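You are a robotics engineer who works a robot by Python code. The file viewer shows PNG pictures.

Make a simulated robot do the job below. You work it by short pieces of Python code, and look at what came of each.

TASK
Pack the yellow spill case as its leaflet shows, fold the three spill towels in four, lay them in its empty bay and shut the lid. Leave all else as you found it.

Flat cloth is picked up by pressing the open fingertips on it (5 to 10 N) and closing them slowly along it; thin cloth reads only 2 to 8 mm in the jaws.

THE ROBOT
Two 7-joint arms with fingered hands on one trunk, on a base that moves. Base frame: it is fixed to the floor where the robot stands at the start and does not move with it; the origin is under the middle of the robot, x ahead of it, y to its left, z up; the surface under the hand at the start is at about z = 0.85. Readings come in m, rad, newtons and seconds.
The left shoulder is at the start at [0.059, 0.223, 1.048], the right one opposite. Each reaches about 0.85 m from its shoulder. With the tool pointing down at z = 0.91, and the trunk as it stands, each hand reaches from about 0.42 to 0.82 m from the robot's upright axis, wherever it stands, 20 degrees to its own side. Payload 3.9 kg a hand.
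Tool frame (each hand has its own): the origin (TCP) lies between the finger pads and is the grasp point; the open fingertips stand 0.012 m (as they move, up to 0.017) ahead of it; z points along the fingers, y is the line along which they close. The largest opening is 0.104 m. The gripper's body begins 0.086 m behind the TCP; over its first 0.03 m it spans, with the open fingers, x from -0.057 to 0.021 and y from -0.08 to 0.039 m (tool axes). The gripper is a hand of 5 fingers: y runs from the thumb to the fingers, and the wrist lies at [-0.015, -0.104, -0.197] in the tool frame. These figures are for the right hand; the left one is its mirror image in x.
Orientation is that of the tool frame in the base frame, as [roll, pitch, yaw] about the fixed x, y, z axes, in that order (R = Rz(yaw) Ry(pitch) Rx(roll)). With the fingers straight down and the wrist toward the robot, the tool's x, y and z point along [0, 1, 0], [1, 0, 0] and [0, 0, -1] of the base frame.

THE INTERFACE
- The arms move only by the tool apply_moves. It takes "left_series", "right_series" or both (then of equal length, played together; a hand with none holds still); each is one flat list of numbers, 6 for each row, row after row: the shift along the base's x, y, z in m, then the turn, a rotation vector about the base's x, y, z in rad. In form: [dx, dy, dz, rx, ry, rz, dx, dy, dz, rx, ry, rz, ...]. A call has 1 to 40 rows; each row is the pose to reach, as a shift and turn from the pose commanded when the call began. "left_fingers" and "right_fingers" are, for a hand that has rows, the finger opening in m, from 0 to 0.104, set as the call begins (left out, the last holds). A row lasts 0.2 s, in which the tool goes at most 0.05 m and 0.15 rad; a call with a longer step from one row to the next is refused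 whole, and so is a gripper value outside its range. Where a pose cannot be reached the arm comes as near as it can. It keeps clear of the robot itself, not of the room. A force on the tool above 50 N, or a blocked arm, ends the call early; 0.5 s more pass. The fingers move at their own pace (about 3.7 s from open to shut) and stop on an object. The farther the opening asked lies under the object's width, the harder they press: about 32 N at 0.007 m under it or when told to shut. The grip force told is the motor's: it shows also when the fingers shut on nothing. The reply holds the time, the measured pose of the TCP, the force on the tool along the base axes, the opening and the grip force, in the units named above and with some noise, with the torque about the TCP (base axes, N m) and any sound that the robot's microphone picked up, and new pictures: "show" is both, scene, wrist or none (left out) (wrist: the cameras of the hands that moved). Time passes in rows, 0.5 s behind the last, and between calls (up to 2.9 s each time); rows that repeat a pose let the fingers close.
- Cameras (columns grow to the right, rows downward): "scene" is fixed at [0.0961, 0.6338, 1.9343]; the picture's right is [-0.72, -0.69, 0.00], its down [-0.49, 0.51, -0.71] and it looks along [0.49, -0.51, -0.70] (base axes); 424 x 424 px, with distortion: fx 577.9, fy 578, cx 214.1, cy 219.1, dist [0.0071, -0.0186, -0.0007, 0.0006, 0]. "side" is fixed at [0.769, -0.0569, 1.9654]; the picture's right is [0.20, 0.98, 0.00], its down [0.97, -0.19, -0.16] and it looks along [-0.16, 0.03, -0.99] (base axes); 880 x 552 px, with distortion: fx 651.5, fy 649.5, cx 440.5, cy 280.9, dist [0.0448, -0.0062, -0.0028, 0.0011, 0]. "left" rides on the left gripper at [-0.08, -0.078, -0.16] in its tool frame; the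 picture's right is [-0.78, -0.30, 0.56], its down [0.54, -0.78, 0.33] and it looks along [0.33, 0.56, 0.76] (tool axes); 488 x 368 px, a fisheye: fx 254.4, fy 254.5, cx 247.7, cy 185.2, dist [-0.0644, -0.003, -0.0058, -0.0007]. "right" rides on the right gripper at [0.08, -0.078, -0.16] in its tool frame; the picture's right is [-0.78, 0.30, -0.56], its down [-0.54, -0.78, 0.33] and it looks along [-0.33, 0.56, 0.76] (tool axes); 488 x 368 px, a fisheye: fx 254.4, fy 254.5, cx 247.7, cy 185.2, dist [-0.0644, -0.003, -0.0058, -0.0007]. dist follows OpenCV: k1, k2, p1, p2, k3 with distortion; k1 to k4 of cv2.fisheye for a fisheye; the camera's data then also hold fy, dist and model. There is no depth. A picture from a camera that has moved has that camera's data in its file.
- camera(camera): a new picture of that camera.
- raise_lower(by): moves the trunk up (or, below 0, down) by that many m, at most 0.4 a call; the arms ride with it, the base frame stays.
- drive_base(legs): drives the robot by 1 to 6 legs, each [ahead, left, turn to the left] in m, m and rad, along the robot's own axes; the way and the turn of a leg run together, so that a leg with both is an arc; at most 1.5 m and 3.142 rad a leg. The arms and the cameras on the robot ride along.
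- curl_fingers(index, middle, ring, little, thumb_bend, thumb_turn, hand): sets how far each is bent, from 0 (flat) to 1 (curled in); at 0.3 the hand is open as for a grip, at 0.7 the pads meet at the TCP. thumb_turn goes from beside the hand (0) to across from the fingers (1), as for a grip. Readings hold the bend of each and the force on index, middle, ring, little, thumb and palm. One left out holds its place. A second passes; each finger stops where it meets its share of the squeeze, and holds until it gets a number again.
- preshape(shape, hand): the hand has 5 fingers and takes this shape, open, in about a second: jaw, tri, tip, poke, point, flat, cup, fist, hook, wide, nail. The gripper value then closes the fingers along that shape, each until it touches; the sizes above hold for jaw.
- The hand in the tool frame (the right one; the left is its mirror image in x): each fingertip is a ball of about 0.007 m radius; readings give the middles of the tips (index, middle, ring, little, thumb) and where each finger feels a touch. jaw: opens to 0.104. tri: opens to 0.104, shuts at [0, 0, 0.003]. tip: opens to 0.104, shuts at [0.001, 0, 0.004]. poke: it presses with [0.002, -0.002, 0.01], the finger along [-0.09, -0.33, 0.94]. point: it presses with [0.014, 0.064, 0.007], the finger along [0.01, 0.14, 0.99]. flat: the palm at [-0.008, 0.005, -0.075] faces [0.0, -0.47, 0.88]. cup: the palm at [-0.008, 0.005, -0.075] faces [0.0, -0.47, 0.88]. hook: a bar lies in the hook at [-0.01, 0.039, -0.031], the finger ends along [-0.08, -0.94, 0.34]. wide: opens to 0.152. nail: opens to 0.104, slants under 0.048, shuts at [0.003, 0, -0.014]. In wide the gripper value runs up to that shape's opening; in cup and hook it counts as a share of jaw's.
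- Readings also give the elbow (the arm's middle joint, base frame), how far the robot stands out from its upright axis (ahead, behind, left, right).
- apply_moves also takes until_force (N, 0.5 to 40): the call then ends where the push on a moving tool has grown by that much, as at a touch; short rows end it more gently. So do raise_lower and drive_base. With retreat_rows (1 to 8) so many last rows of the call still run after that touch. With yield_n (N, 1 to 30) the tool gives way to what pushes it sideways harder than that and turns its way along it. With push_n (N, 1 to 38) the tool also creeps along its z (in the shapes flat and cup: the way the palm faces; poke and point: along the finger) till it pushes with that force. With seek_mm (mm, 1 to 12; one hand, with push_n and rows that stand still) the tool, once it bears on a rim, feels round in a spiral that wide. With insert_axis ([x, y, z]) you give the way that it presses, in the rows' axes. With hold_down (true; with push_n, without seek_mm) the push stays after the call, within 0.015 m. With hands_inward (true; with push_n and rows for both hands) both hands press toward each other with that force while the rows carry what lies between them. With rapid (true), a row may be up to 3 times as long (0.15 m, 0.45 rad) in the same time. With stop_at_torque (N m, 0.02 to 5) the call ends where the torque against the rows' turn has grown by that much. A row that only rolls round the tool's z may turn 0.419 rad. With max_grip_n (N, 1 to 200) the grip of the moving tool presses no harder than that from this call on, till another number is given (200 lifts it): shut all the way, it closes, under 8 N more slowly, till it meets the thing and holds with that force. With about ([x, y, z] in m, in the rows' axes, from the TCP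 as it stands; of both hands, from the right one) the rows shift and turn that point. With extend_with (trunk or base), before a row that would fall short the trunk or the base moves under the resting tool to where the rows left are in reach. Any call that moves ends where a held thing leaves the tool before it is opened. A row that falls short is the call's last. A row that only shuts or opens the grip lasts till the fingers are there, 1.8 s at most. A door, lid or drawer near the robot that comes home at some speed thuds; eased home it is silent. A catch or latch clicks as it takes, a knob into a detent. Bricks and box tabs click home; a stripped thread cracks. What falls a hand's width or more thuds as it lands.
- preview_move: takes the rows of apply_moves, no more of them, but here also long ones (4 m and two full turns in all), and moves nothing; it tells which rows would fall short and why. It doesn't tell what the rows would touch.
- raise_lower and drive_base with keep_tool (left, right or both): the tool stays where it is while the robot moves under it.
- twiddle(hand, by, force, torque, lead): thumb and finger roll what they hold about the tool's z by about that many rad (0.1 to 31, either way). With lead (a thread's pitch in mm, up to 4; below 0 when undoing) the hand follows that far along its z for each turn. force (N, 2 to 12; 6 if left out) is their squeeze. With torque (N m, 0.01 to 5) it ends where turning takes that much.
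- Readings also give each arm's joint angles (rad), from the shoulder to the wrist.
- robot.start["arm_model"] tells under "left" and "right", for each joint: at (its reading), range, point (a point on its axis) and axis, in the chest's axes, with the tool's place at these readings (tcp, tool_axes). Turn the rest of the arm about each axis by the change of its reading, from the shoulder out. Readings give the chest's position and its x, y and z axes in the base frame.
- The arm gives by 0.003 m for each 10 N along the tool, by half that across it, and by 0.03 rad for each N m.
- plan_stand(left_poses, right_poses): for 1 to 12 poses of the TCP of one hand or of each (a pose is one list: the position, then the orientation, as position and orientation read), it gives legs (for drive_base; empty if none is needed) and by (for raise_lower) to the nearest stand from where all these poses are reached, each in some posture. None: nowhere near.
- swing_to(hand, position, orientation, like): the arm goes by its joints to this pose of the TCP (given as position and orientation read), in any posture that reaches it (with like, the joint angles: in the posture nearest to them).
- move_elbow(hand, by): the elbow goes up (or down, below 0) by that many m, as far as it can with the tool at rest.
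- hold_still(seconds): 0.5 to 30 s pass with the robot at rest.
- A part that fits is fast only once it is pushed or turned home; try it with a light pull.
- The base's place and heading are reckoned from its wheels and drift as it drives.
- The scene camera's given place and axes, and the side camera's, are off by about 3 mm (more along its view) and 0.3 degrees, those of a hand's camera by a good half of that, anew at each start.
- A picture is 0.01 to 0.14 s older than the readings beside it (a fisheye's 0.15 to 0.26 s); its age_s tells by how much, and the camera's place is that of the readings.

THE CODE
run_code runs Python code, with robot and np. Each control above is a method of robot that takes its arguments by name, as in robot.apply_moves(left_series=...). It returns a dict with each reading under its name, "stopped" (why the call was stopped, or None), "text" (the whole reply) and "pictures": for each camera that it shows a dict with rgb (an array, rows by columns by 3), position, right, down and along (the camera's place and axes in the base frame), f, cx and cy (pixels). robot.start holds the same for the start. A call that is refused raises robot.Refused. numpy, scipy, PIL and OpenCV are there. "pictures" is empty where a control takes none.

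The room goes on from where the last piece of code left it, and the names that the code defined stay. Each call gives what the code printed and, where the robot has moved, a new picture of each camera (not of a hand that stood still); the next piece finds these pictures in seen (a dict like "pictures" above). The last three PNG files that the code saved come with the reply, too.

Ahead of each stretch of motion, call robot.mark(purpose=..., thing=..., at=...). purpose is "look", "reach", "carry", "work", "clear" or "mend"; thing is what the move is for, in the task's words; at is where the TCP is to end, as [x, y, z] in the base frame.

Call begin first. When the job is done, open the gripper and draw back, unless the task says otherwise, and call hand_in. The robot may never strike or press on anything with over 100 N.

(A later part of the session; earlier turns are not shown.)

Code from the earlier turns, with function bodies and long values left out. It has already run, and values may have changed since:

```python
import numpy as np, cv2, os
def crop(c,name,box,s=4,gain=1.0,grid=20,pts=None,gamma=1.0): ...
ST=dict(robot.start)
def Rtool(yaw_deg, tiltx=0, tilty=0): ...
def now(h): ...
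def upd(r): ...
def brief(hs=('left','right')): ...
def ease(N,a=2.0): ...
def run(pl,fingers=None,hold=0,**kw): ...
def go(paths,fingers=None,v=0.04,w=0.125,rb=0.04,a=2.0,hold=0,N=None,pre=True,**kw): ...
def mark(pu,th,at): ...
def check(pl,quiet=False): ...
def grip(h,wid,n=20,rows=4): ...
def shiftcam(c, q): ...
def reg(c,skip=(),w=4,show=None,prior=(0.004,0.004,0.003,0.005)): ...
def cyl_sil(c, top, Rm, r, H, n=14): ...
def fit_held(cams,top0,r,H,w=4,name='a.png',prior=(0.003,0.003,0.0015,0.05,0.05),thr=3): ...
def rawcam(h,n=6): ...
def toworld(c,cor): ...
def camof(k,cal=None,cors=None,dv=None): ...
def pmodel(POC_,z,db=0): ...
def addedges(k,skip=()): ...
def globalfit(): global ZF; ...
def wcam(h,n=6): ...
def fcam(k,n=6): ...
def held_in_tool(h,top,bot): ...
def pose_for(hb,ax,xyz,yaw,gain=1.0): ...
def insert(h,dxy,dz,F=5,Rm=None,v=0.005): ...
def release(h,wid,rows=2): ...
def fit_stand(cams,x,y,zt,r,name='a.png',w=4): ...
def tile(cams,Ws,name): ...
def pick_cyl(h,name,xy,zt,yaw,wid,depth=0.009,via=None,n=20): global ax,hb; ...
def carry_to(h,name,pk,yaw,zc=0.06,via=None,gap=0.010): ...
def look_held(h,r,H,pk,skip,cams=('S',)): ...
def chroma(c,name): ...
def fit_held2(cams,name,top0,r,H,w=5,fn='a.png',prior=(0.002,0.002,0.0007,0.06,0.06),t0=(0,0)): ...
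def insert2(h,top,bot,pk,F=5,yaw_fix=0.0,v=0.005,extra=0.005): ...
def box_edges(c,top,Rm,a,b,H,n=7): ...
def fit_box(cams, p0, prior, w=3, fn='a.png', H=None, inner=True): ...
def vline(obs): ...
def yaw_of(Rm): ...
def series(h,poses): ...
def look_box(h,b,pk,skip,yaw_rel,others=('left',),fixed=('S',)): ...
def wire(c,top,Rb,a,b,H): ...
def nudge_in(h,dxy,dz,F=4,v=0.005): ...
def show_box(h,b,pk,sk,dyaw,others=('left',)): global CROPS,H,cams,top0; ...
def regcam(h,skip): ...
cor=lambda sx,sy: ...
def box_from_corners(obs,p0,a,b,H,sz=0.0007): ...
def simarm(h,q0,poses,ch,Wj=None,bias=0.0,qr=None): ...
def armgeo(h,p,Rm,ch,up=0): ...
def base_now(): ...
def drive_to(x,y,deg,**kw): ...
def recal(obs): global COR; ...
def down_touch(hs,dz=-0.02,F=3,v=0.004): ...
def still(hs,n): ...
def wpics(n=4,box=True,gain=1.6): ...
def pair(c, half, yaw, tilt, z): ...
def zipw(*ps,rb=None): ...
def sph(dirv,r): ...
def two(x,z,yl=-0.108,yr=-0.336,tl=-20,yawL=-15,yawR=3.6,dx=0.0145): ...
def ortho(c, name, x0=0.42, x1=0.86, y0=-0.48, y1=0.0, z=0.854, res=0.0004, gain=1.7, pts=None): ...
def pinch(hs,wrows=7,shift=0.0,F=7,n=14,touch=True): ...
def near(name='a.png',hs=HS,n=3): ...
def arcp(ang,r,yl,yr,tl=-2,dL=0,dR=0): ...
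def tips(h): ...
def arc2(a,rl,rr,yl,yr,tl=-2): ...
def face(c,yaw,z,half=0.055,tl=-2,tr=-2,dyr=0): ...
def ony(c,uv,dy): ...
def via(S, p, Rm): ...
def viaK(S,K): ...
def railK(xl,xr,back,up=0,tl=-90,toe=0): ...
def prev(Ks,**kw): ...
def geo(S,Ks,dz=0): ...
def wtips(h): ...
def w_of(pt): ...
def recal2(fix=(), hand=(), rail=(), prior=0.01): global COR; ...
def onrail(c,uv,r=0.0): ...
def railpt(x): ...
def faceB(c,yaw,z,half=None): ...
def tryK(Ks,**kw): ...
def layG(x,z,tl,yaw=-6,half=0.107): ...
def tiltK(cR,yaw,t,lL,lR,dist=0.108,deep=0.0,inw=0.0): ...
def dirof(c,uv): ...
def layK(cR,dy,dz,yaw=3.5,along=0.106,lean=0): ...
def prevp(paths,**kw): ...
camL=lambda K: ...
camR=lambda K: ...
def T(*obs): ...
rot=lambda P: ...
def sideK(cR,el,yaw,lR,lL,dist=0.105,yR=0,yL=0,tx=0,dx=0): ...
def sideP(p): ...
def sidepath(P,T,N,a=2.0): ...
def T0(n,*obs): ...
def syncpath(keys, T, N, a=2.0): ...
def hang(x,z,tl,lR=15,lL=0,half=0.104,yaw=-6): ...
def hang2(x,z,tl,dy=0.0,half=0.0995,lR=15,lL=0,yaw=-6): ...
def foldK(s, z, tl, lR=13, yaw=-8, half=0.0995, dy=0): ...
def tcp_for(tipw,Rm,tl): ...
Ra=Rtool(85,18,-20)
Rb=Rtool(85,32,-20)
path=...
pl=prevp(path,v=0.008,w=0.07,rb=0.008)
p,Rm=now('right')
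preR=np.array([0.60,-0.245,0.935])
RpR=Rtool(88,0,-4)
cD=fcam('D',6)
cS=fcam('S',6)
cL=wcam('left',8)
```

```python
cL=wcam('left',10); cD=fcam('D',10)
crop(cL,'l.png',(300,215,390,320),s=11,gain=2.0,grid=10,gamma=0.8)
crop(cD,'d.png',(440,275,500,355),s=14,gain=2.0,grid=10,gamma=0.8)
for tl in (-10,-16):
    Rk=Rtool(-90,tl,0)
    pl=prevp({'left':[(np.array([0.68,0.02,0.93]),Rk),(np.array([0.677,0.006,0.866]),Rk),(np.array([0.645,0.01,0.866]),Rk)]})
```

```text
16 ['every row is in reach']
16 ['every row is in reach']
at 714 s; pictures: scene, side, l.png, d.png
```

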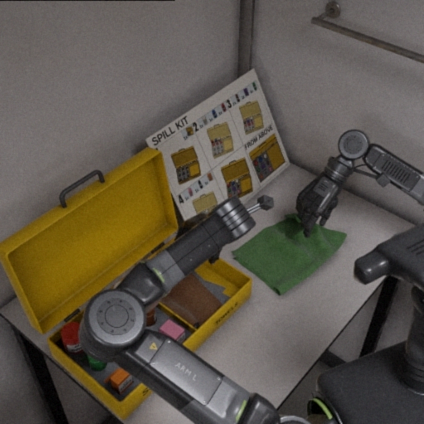

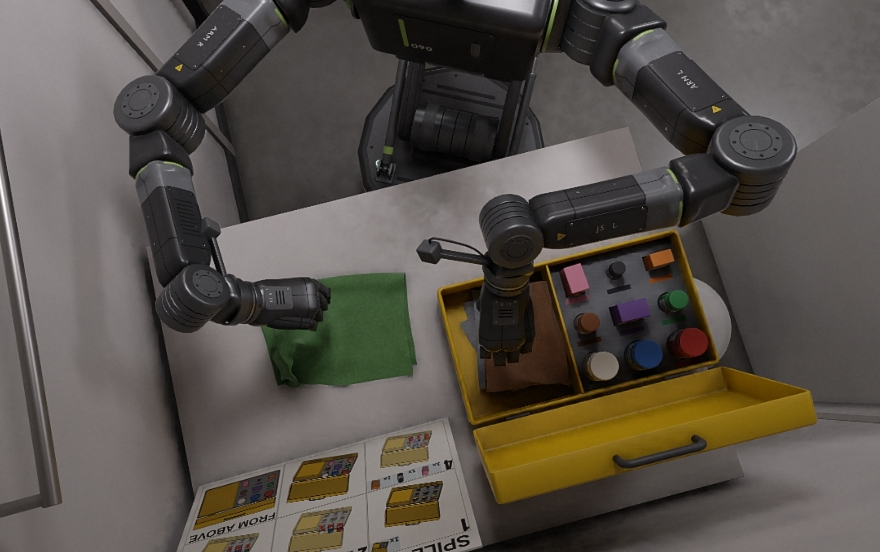

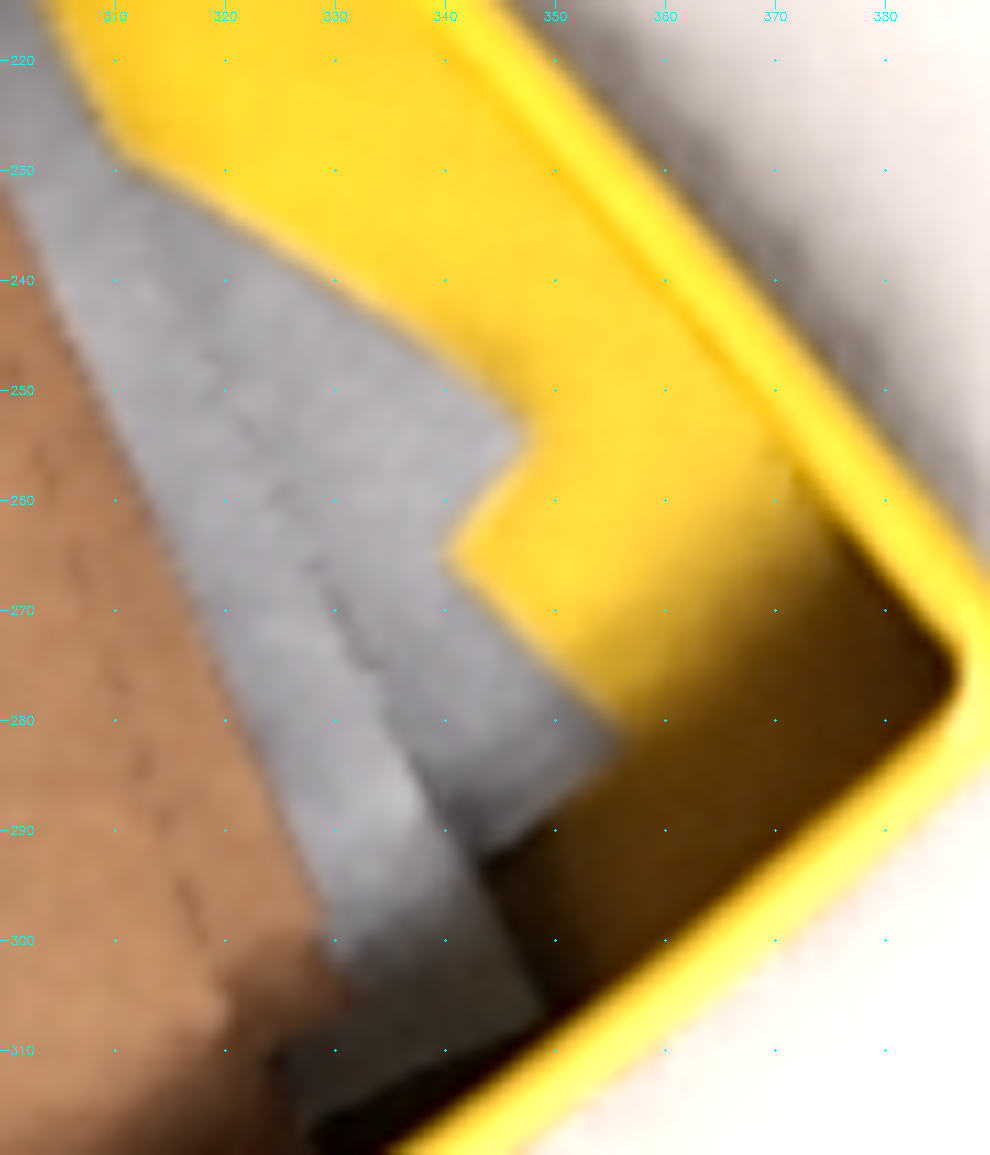

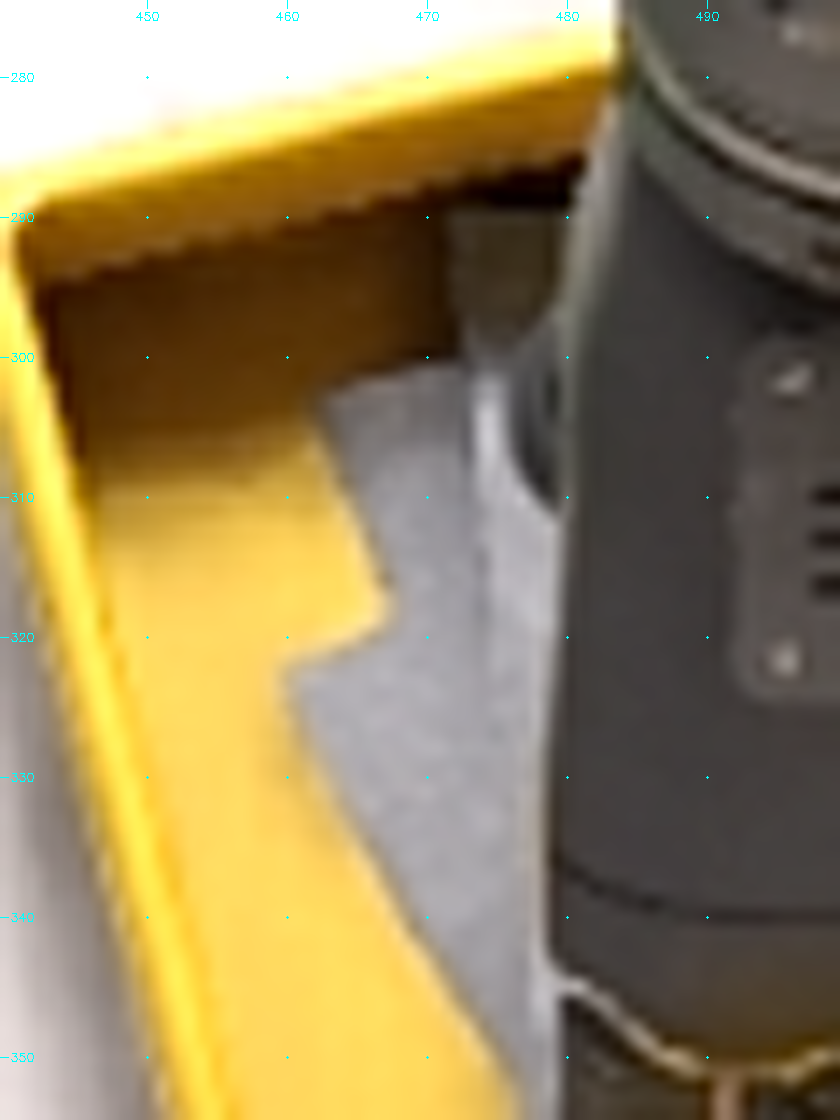

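```python
T0('crooked',(cL,(348,253.5)),(cD,(459.5,322.3)))
T0('notch',(cL,(339.7,265)),(cD,(467.5,319)))
T0('L1',(cL,(357,282)),(cD,(461.5,302.5)))
T0('L4',(cL,(349,307)),(cD,(471,289)))
mark('mend','grey spill towel: stray corner',[0.679,0.005,0.868])
upd(robot.preshape(shape='poke',hand='left'))
print(np.round(ST['left_fingertips'],4))
for tl in (-8,-12,-16):
    Rk=Rtool(-90,tl,0); print(tl,np.round([Rk@np.array(t) for t in ST['left_fingertips']],3).tolist())
```

```text
crooked [ 0.6676 -0.0034  0.8589] [0.0012, 0.0012]
notch [0.6641 0.0121 0.8533] [0.0005, 0.0005]
L1 [0.6341 0.0073 0.8527] [0.001, 0.001]
L4 [0.6149 0.0283 0.8601] [0.0002, 0.0002]
[[-0.0031 -0.0051  0.0007]
 [ 0.0088 -0.0028 -0.0425]
 [ 0.0252 -0.0075 -0.0488]
 [ 0.0382 -0.0081 -0.0561]
 [-0.0155  0.0022 -0.0357]]
-8 [[-0.003, 0.005, -0.001], [0.009, 0.009, 0.042], [0.025, 0.014, 0.047], [0.038, 0.016, 0.054], [-0.016, 0.003, 0.036]]
-12 [[-0.003, 0.005, -0.002], [0.009, 0.012, 0.041], [0.025, 0.017, 0.046], [0.038, 0.02, 0.053], [-0.016, 0.005, 0.035]]
-16 [[-0.003, 0.005, -0.002], [0.009, 0.014, 0.04], [0.025, 0.021, 0.045], [0.038, 0.023, 0.052], [-0.016, 0.008, 0.035]]
at 716 s; pictures: scene, left, side
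```

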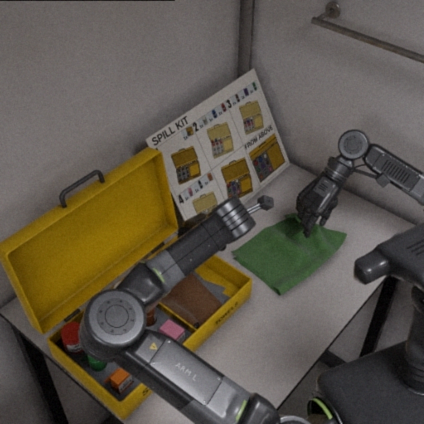

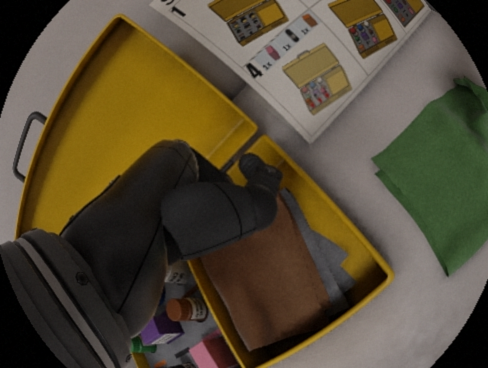

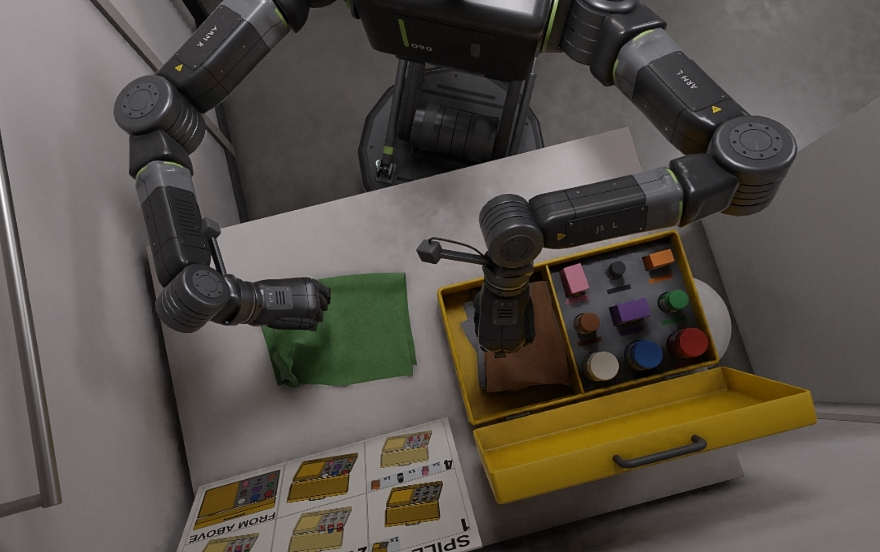

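```python
Rk=Rtool(-90,-22,0); ti=np.array(ST['left_fingertips'])[0]
a=tcp_for([0.6775,0.0055,0.874],Rk,ti)
path={'left':[(a+[0.004,0.01,0.06],Rk),(a,Rk)]}
pl=prevp(path,v=0.02,w=0.12,rb=0.02)
if check(pl,True):
    run(pl,until_force=3) if False else run(pl)
    brief(['left'])
    down_touch(['left'],-0.018,2); print(np.round(wtips('left')[0],4))
    p,Rm=now('left'); d=np.array([-0.030,0.0,0])
    run({'left':[(p+d*s,Rm) for s in ease(9,2.0)]},push_n=2.5); brief(['left']); print(np.round(wtips('left')[0],4))
    cL=wcam('left',5); cD=fcam('D',4)
    ortho(cL,'l.png',0.58,0.85,-0.06,0.19,z=0.858,res=0.00025)
    ortho(cD,'d.png',0.58,0.85,-0.06,0.19,z=0.858,res=0.00025)
```

```text
17 ['every row is in reach']
t 719.6 stopped: None
  left [0.6806 0.0024 0.8761] yaw -89.6 z [-0.003 -0.376 -0.927] F [-0.2, 1.2, 0.6] w 0.0 g 0.0 ff [0.1, 1.6, 0.1, 0.1, 0.1, 0.1] 
    q [ 1.65  1.01 -1.57  1.79  2.11 -0.59 -0.7 ] elb [0.566, 0.446, 1.04]
  * left joints allow a turn about the tool's z of: [2.618, -0.175]
t 720.7 stopped: stopped in row 3 (left hand): the force on the tool changed by as much as was asked; the commanded pose now lies on the row's line, as far along as the tool got
  left [0.6814 0.0021 0.8724] yaw -89.5 z [-0.002 -0.376 -0.927] F [-0.7, 1.8, -0.9] w 0.0 g 0.0 ff [0.1, 2.3, 0.0, 0.1, 0.1, 0.1] 
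    q [ 1.64  1.01 -1.57  1.78  2.1  -0.59 -0.71] elb [0.566, 0.445, 1.038]
  * left joints allow a turn about the tool's z of: [2.618, -0.175]
  * stopped in row 3 (left hand): the force on the tool changed by as much as was asked; the commanded pose now lies on the row's line, as far along as the tool got
[ 0.6788 -0.0006  0.8698]
t 722.9 stopped: None
  left [0.6514 0.0011 0.8649] yaw -90.1 z [ 0.002 -0.378 -0.926] F [0.0, 0.9, 0.7] w 0.0 g 0.1 ff [0.3, 1.3, 0.1, 0.1, 0.0, 0.1] 
    q [ 1.64  1.04 -1.61  1.9   2.01 -0.52 -0.61] elb [0.561, 0.454, 1.039]
  * left joints allow a turn about the tool's z of: [2.793, -0.175]
[ 0.6489 -0.0016  0.8623]
at 723 s; pictures: scene, left, side, l.png, d.png
```

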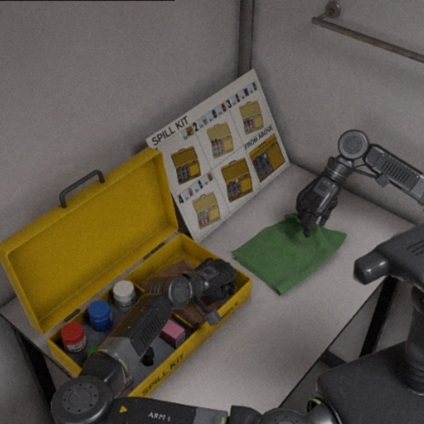

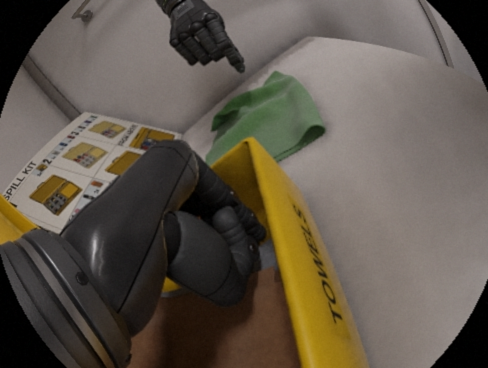

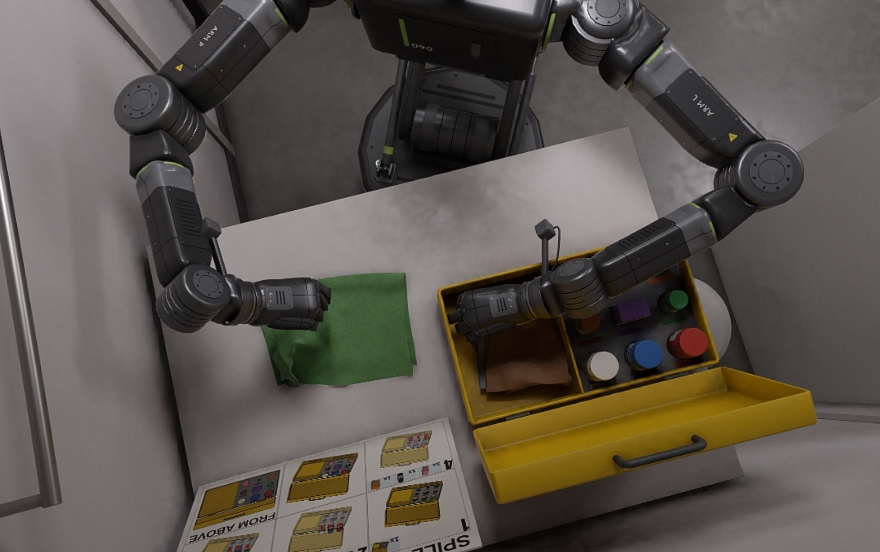

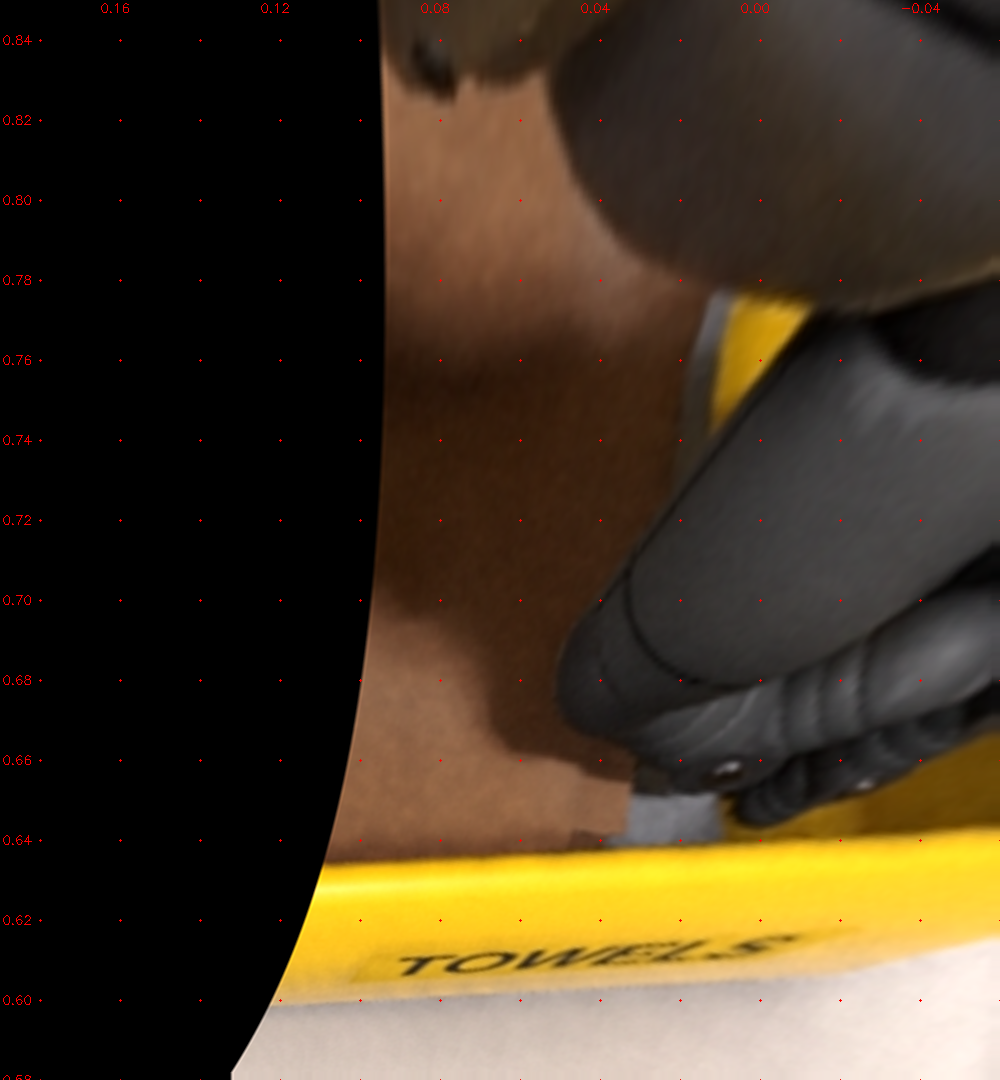

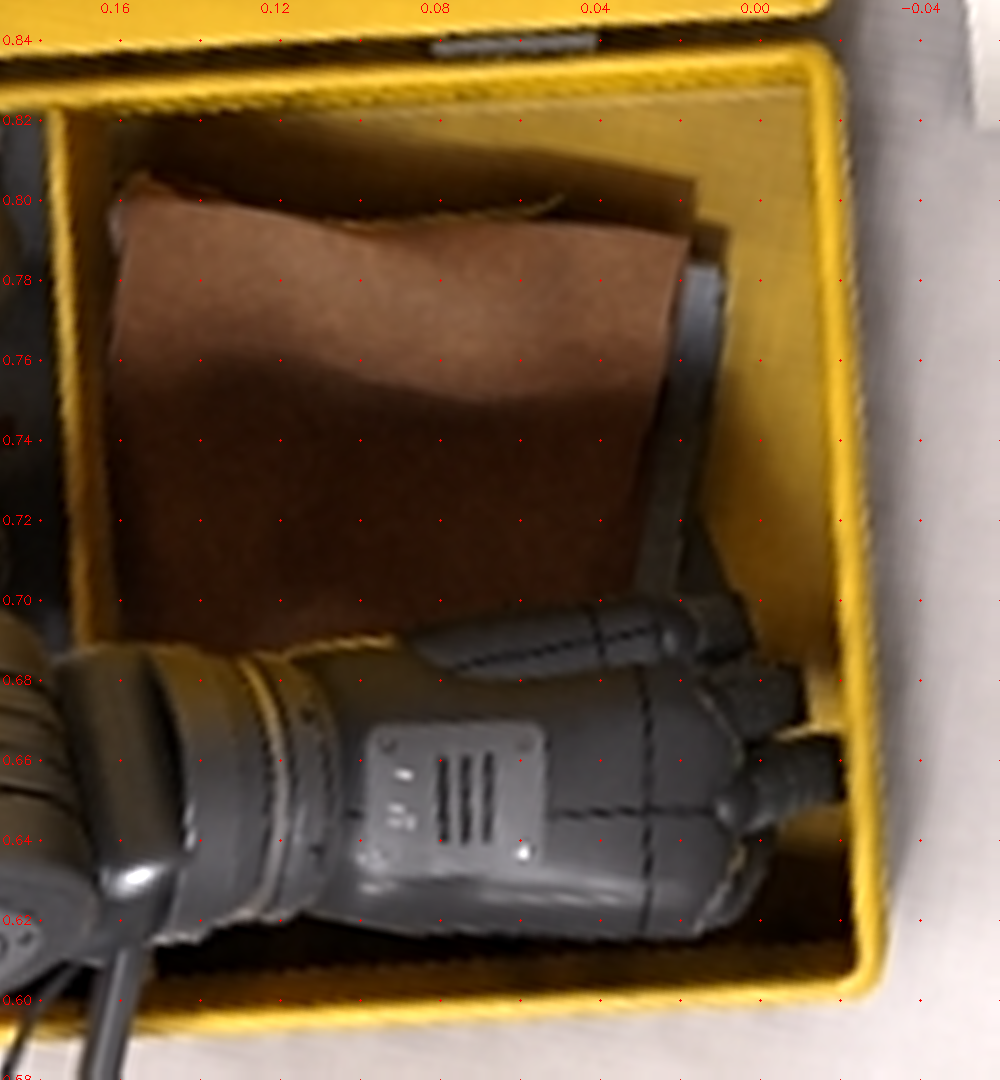

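```python
print(np.round(ST['left_fingertips'],4))
ti=np.array(ST['left_fingertips'])[0]
Rk=Rtool(-90,-28,0); p,Rm=now('left')
a=tcp_for([0.682,0.008,0.876],Rk,ti); print(a,np.round([a+Rk@np.array(t) for t in ST['left_fingertips']],3))
go({'left':[(p+[0.003,0.004,0.016],Rm),(a,Rk)]},v=0.01,w=0.05,rb=0.008); brief(['left'])
cL=wcam('left',8); cD=fcam('D',6)
crop(cL,'l.png',(180,160,330,320),s=7,gain=2.6,grid=10,gamma=0.7,pts=[[0.6676,-0.0034,0.859],[0.6341,0.0073,0.853]])
ortho(cD,'d.png',0.59,0.75,-0.04,0.10,z=0.858,res=0.00015,gain=3)
```

```text
[[-0.0026  0.0015  0.0034]
 [ 0.0083 -0.0042 -0.0473]
 [ 0.0254 -0.0069 -0.0546]
 [ 0.0369 -0.0084 -0.062 ]
 [-0.0055 -0.0031 -0.0407]]
[0.6846 0.0109 0.8783] [[0.682 0.008 0.876]
 [0.693 0.037 0.918]
 [0.71  0.043 0.923]
 [0.722 0.047 0.929]
 [0.679 0.033 0.913]]
t 724.7 stopped: None
  left [0.6845 0.0108 0.8773] yaw -90.1 z [-0.003 -0.467 -0.884] F [-0.6, -0.2, -0.1] w 0.0 g 0.0 ff [0.0, 0.0, 0.0, 0.0, 0.0, 0.0] 
    q [ 1.51  1.06 -1.44  1.78  2.23 -0.58 -0.88] elb [0.556, 0.46, 1.02]
  * left joints allow a turn about the tool's z of: [2.618, -0.175]
Traceback (most recent call last):
  File "code226", line 7, in <module>
    crop(cL,'l.png',(180,160,330,320),s=7,gain=2.6,grid=10,gamma=0.7,pts=[[0.6676,-0.0034,0.859],[0.6341,0.0073,0.853]])
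    ~~~~^^^^^^^^^^^^^^^^^^^^^^^^^^^^^^^^^^^^^^^^^^^^^^^^^^^^^^^^^^^^^^^^^^^^^^^^^^^^^^^^^^^^^^^^^^^^^^^^^^^^^^^^^^^^^^^^
  File "code2", line 60, in crop
    for u,v in pts:
        ^^^
ValueError: too many values to unpack (expected 2)
at 725 s; pictures: scene, left, side
```

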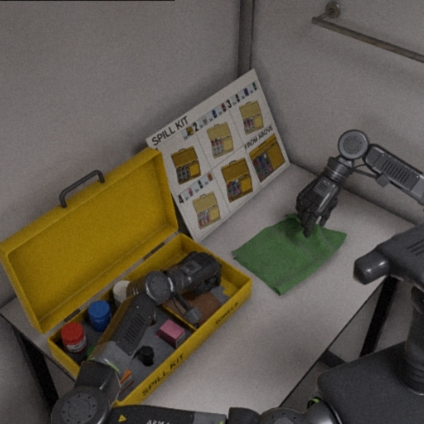

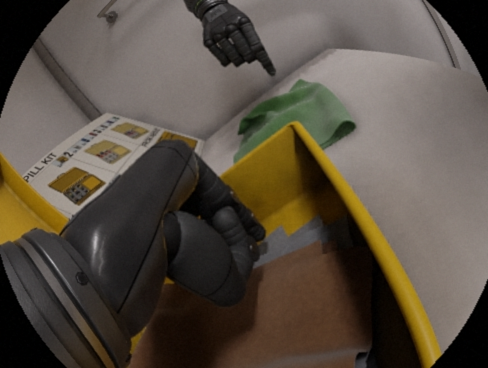

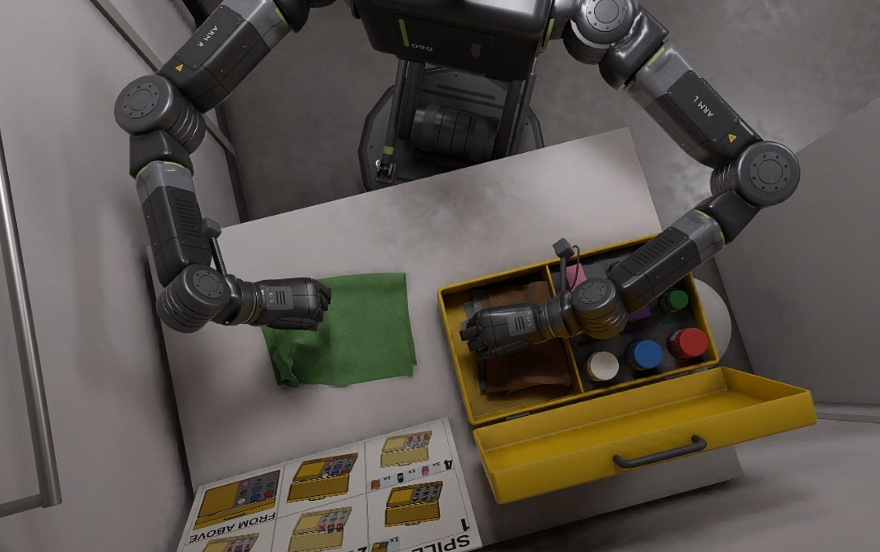

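```python
cL=wcam('left',6)
ortho(cL,'l0.png',0.59,0.75,-0.04,0.10,z=0.857,res=0.0002,gain=2.6)
Rk=Rtool(-90,-24,0)
a=tcp_for([0.679,0.0065,0.870],Rk,ti)
go({'left':[(a,Rk)]},v=0.006,w=0.04)
down_touch(['left'],-0.014,2,0.0035); print(np.round(wtips('left')[0],4))
if ST['left_finger_force'][1]<0.6 if 'left_finger_force' in ST else True:
    pass
print([k for k in ST if k.startswith('left')])
```

```text
t 727.0 stopped: stopped in row 4 (left hand): the force on the tool changed by as much as was asked; the commanded pose now lies on the row's line, as far along as the tool got
  left [0.6819 0.0085 0.8662] yaw -89.7 z [-0.001 -0.412 -0.911] F [-0.2, -0.2, 1.2] w 0.0 g 0.0 ff [0.0, 0.0, 0.1, 0.1, 0.0, 0.0] 
    q [ 1.55  1.04 -1.5   1.79  2.14 -0.58 -0.79] elb [0.56, 0.454, 1.025]
  * left joints allow a turn about the tool's z of: [2.618, -0.175]
  * stopped in row 4 (left hand): the force on the tool changed by as much as was asked; the commanded pose now lies on the row's line, as far along as the tool got
[0.6794 0.0077 0.8621]
['left_position', 'left_orientation', 'left_ft_force', 'left_ft_torque', 'left_gripper_width', 'left_grasp_force', 'left_shape', 'left_bend', 'left_finger forces', 'left_fingertips', 'left_joint angles', 'left_elbow', 'left_mean force', "left joints allow a turn about the tool's z of", 'left_touch']
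at 727 s; pictures: scene, left, side, l0.png
```

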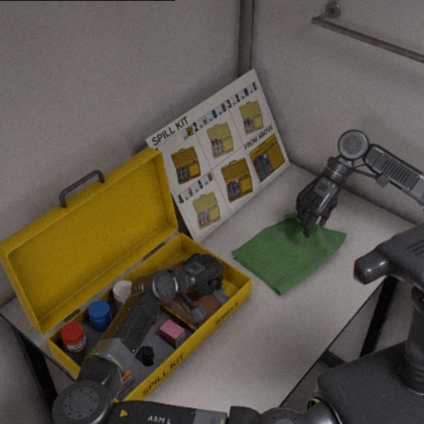

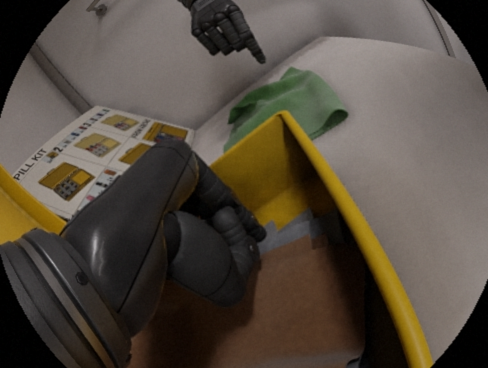

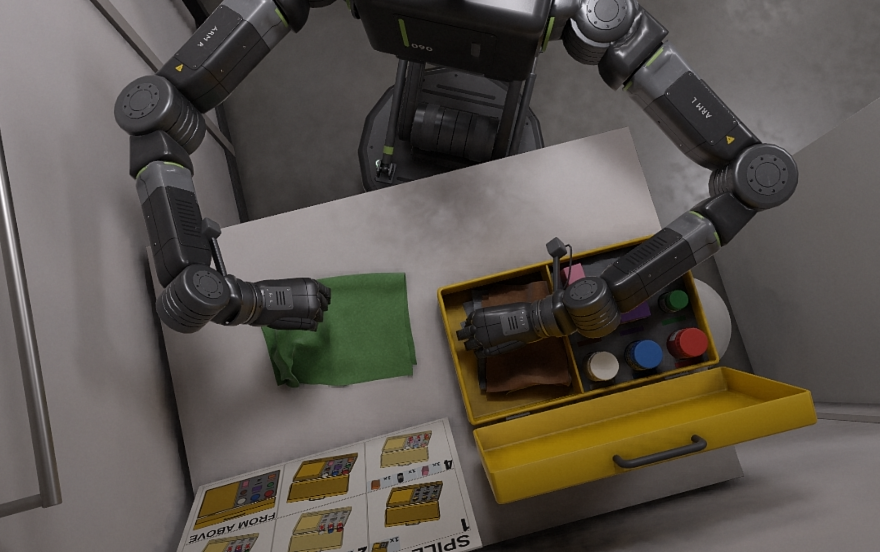

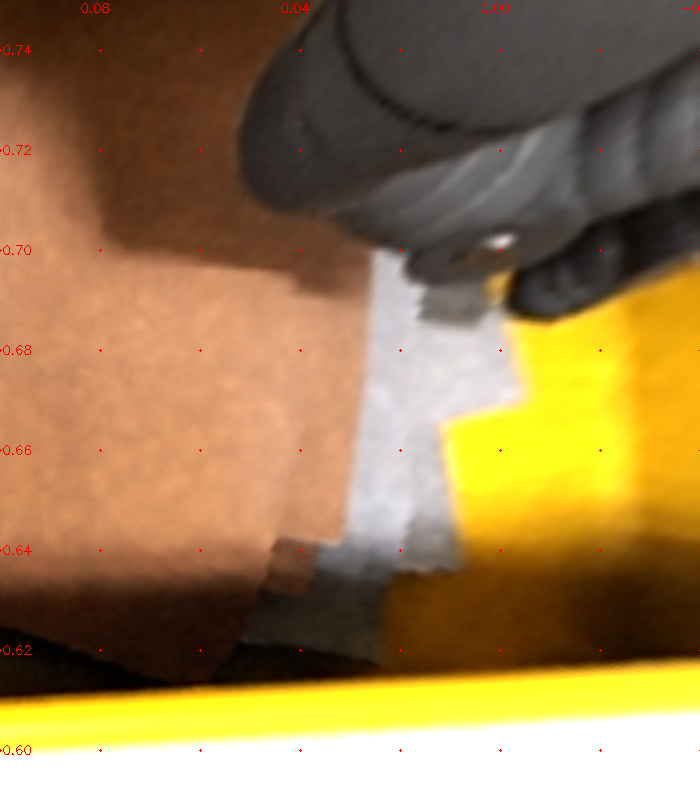

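```python
p,Rm=now('left'); d=np.array([-0.030,-0.001,0])
run({'left':[(p+d*s,Rm) for s in ease(9,2.0)]},push_n=2.5); brief(['left']); print(np.round(wtips('left')[0],4))
cL=wcam('left',6); cD=fcam('D',6)
ortho(cL,'l.png',0.59,0.83,-0.04,0.18,z=0.857,res=0.00025,gain=2.4)
ortho(cD,'d.png',0.59,0.83,-0.04,0.18,z=0.858,res=0.00025,gain=2.6)
```

```text
t 729.4 stopped: None
  left [0.653  0.0077 0.8643] yaw -89.6 z [ 0.    -0.413 -0.911] F [1.1, -1.2, 3.0] w 0.0 g 0.1 ff [1.9, 0.0, 0.1, 0.1, 0.0, 0.1] 
    q [ 1.57  1.07 -1.53  1.9   2.04 -0.52 -0.68] elb [0.554, 0.463, 1.028]
  * left joints allow a turn about the tool's z of: [2.793, -0.175]
[0.6519 0.0053 0.8615]
at 729 s; pictures: scene, left, side, l.png, d.png
```

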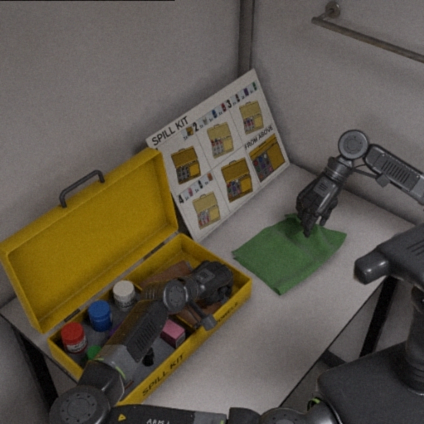

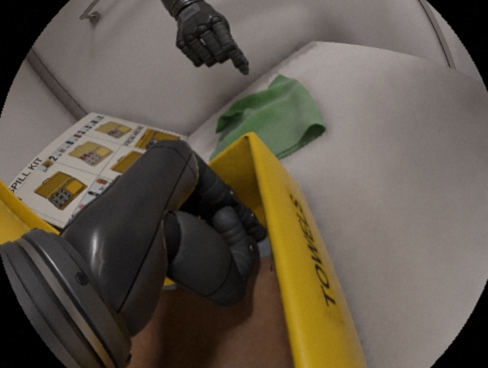

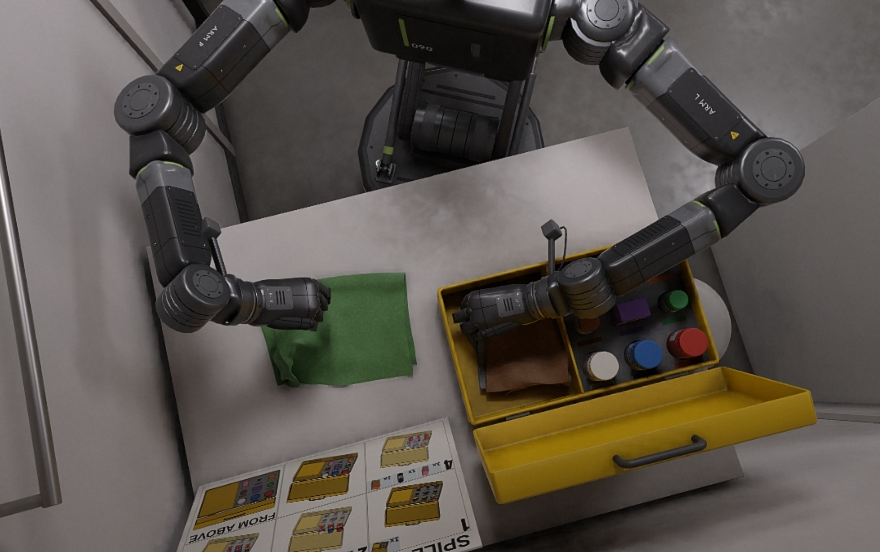

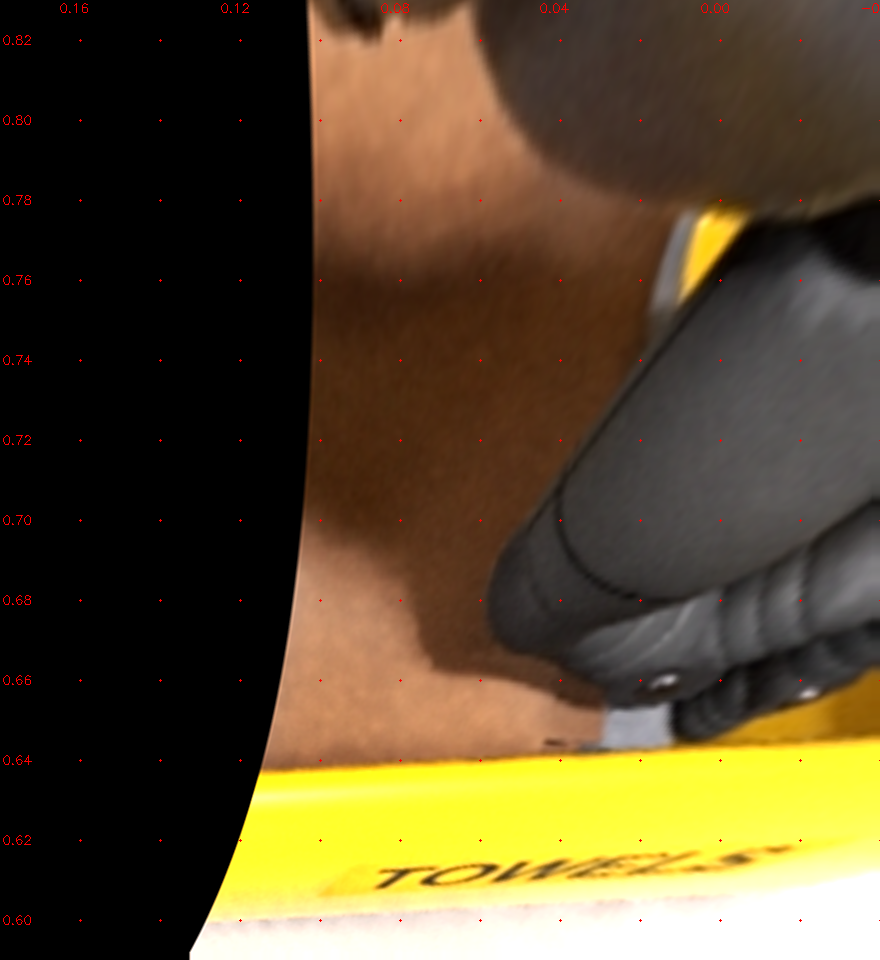

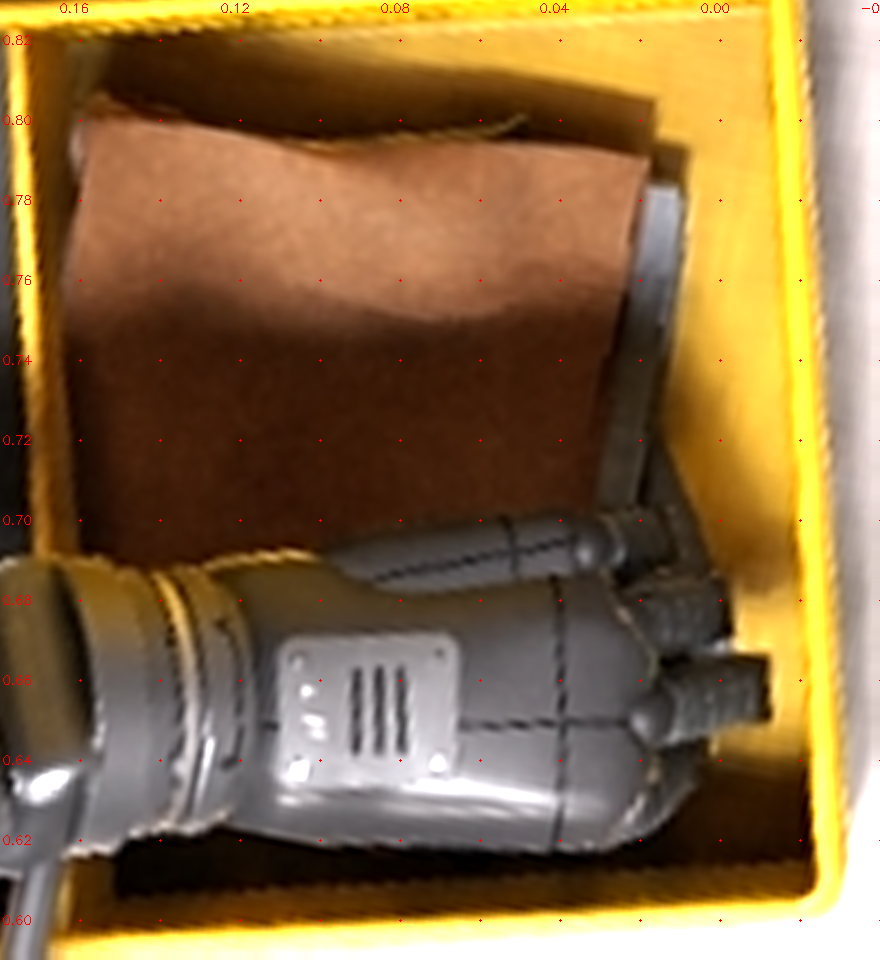

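```python
p,Rm=now('left'); ti=np.array([-0.0026,0.0015,0.0034])
a=tcp_for([0.681,0.0065,0.8635],Rk,ti)
go({'left':[(p+[0.002,0.001,0.012],Rk),(a+[0,0,0.012],Rk),(a,Rk)]},v=0.009,rb=0.006); brief(['left'])
run(still(['left'],5),push_n=4); brief(['left']); print(np.round(wtips('left')[0],4))
p,Rm=now('left'); d=np.array([-0.029,-0.001,0])
run({'left':[(p,Rm)]+[(p+d*s,Rm) for s in ease(10,3.0)]},push_n=4); brief(['left']); print(np.round(wtips('left')[0],4))
cL=wcam('left',6); cD=fcam('D',6)
ortho(cL,'l.png',0.59,0.83,-0.04,0.18,z=0.857,res=0.00025,gain=2.4)
ortho(cD,'d.png',0.59,0.83,-0.04,0.18,z=0.858,res=0.00025,gain=2.6)
```

```text
t 731.5 stopped: None
  left [0.6826 0.0096 0.8665] yaw -90.1 z [-0.006 -0.402 -0.916] F [-0.6, 0.1, 3.2] w 0.0 g 0.0 ff [0.1, 0.0, 0.0, 0.1, 0.0, 0.1] 
    q [ 1.54  1.03 -1.47  1.78  2.12 -0.61 -0.78] elb [0.561, 0.452, 1.022]
  * left joints allow a turn about the tool's z of: [2.618, -0.175]
t 733.1 stopped: None
  left [0.6832 0.0095 0.8651] yaw -90.0 z [-0.006 -0.4   -0.916] F [-0.3, 0.4, 2.8] w 0.0 g 0.1 ff [0.0, 0.1, 0.0, 0.0, 0.1, 0.0] 
    q [ 1.53  1.03 -1.47  1.78  2.12 -0.61 -0.78] elb [0.561, 0.452, 1.022]
  * left joints allow a turn about the tool's z of: [2.618, -0.175]
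[0.6813 0.0054 0.8633]
t 735.9 stopped: None
  left [0.656  0.009  0.8653] yaw -90.0 z [ 0.002 -0.406 -0.914] F [3.0, 0.2, 4.2] w 0.0 g 0.1 ff [0.0, 0.0, 0.0, 0.1, 0.0, 0.1] 
    q [ 1.55  1.07 -1.5   1.89  2.03 -0.55 -0.67] elb [0.554, 0.462, 1.025]
  * left joints allow a turn about the tool's z of: [2.793, -0.175]
[0.6543 0.0076 0.8625]
at 736 s; pictures: scene, left, side, l.png, d.png
```

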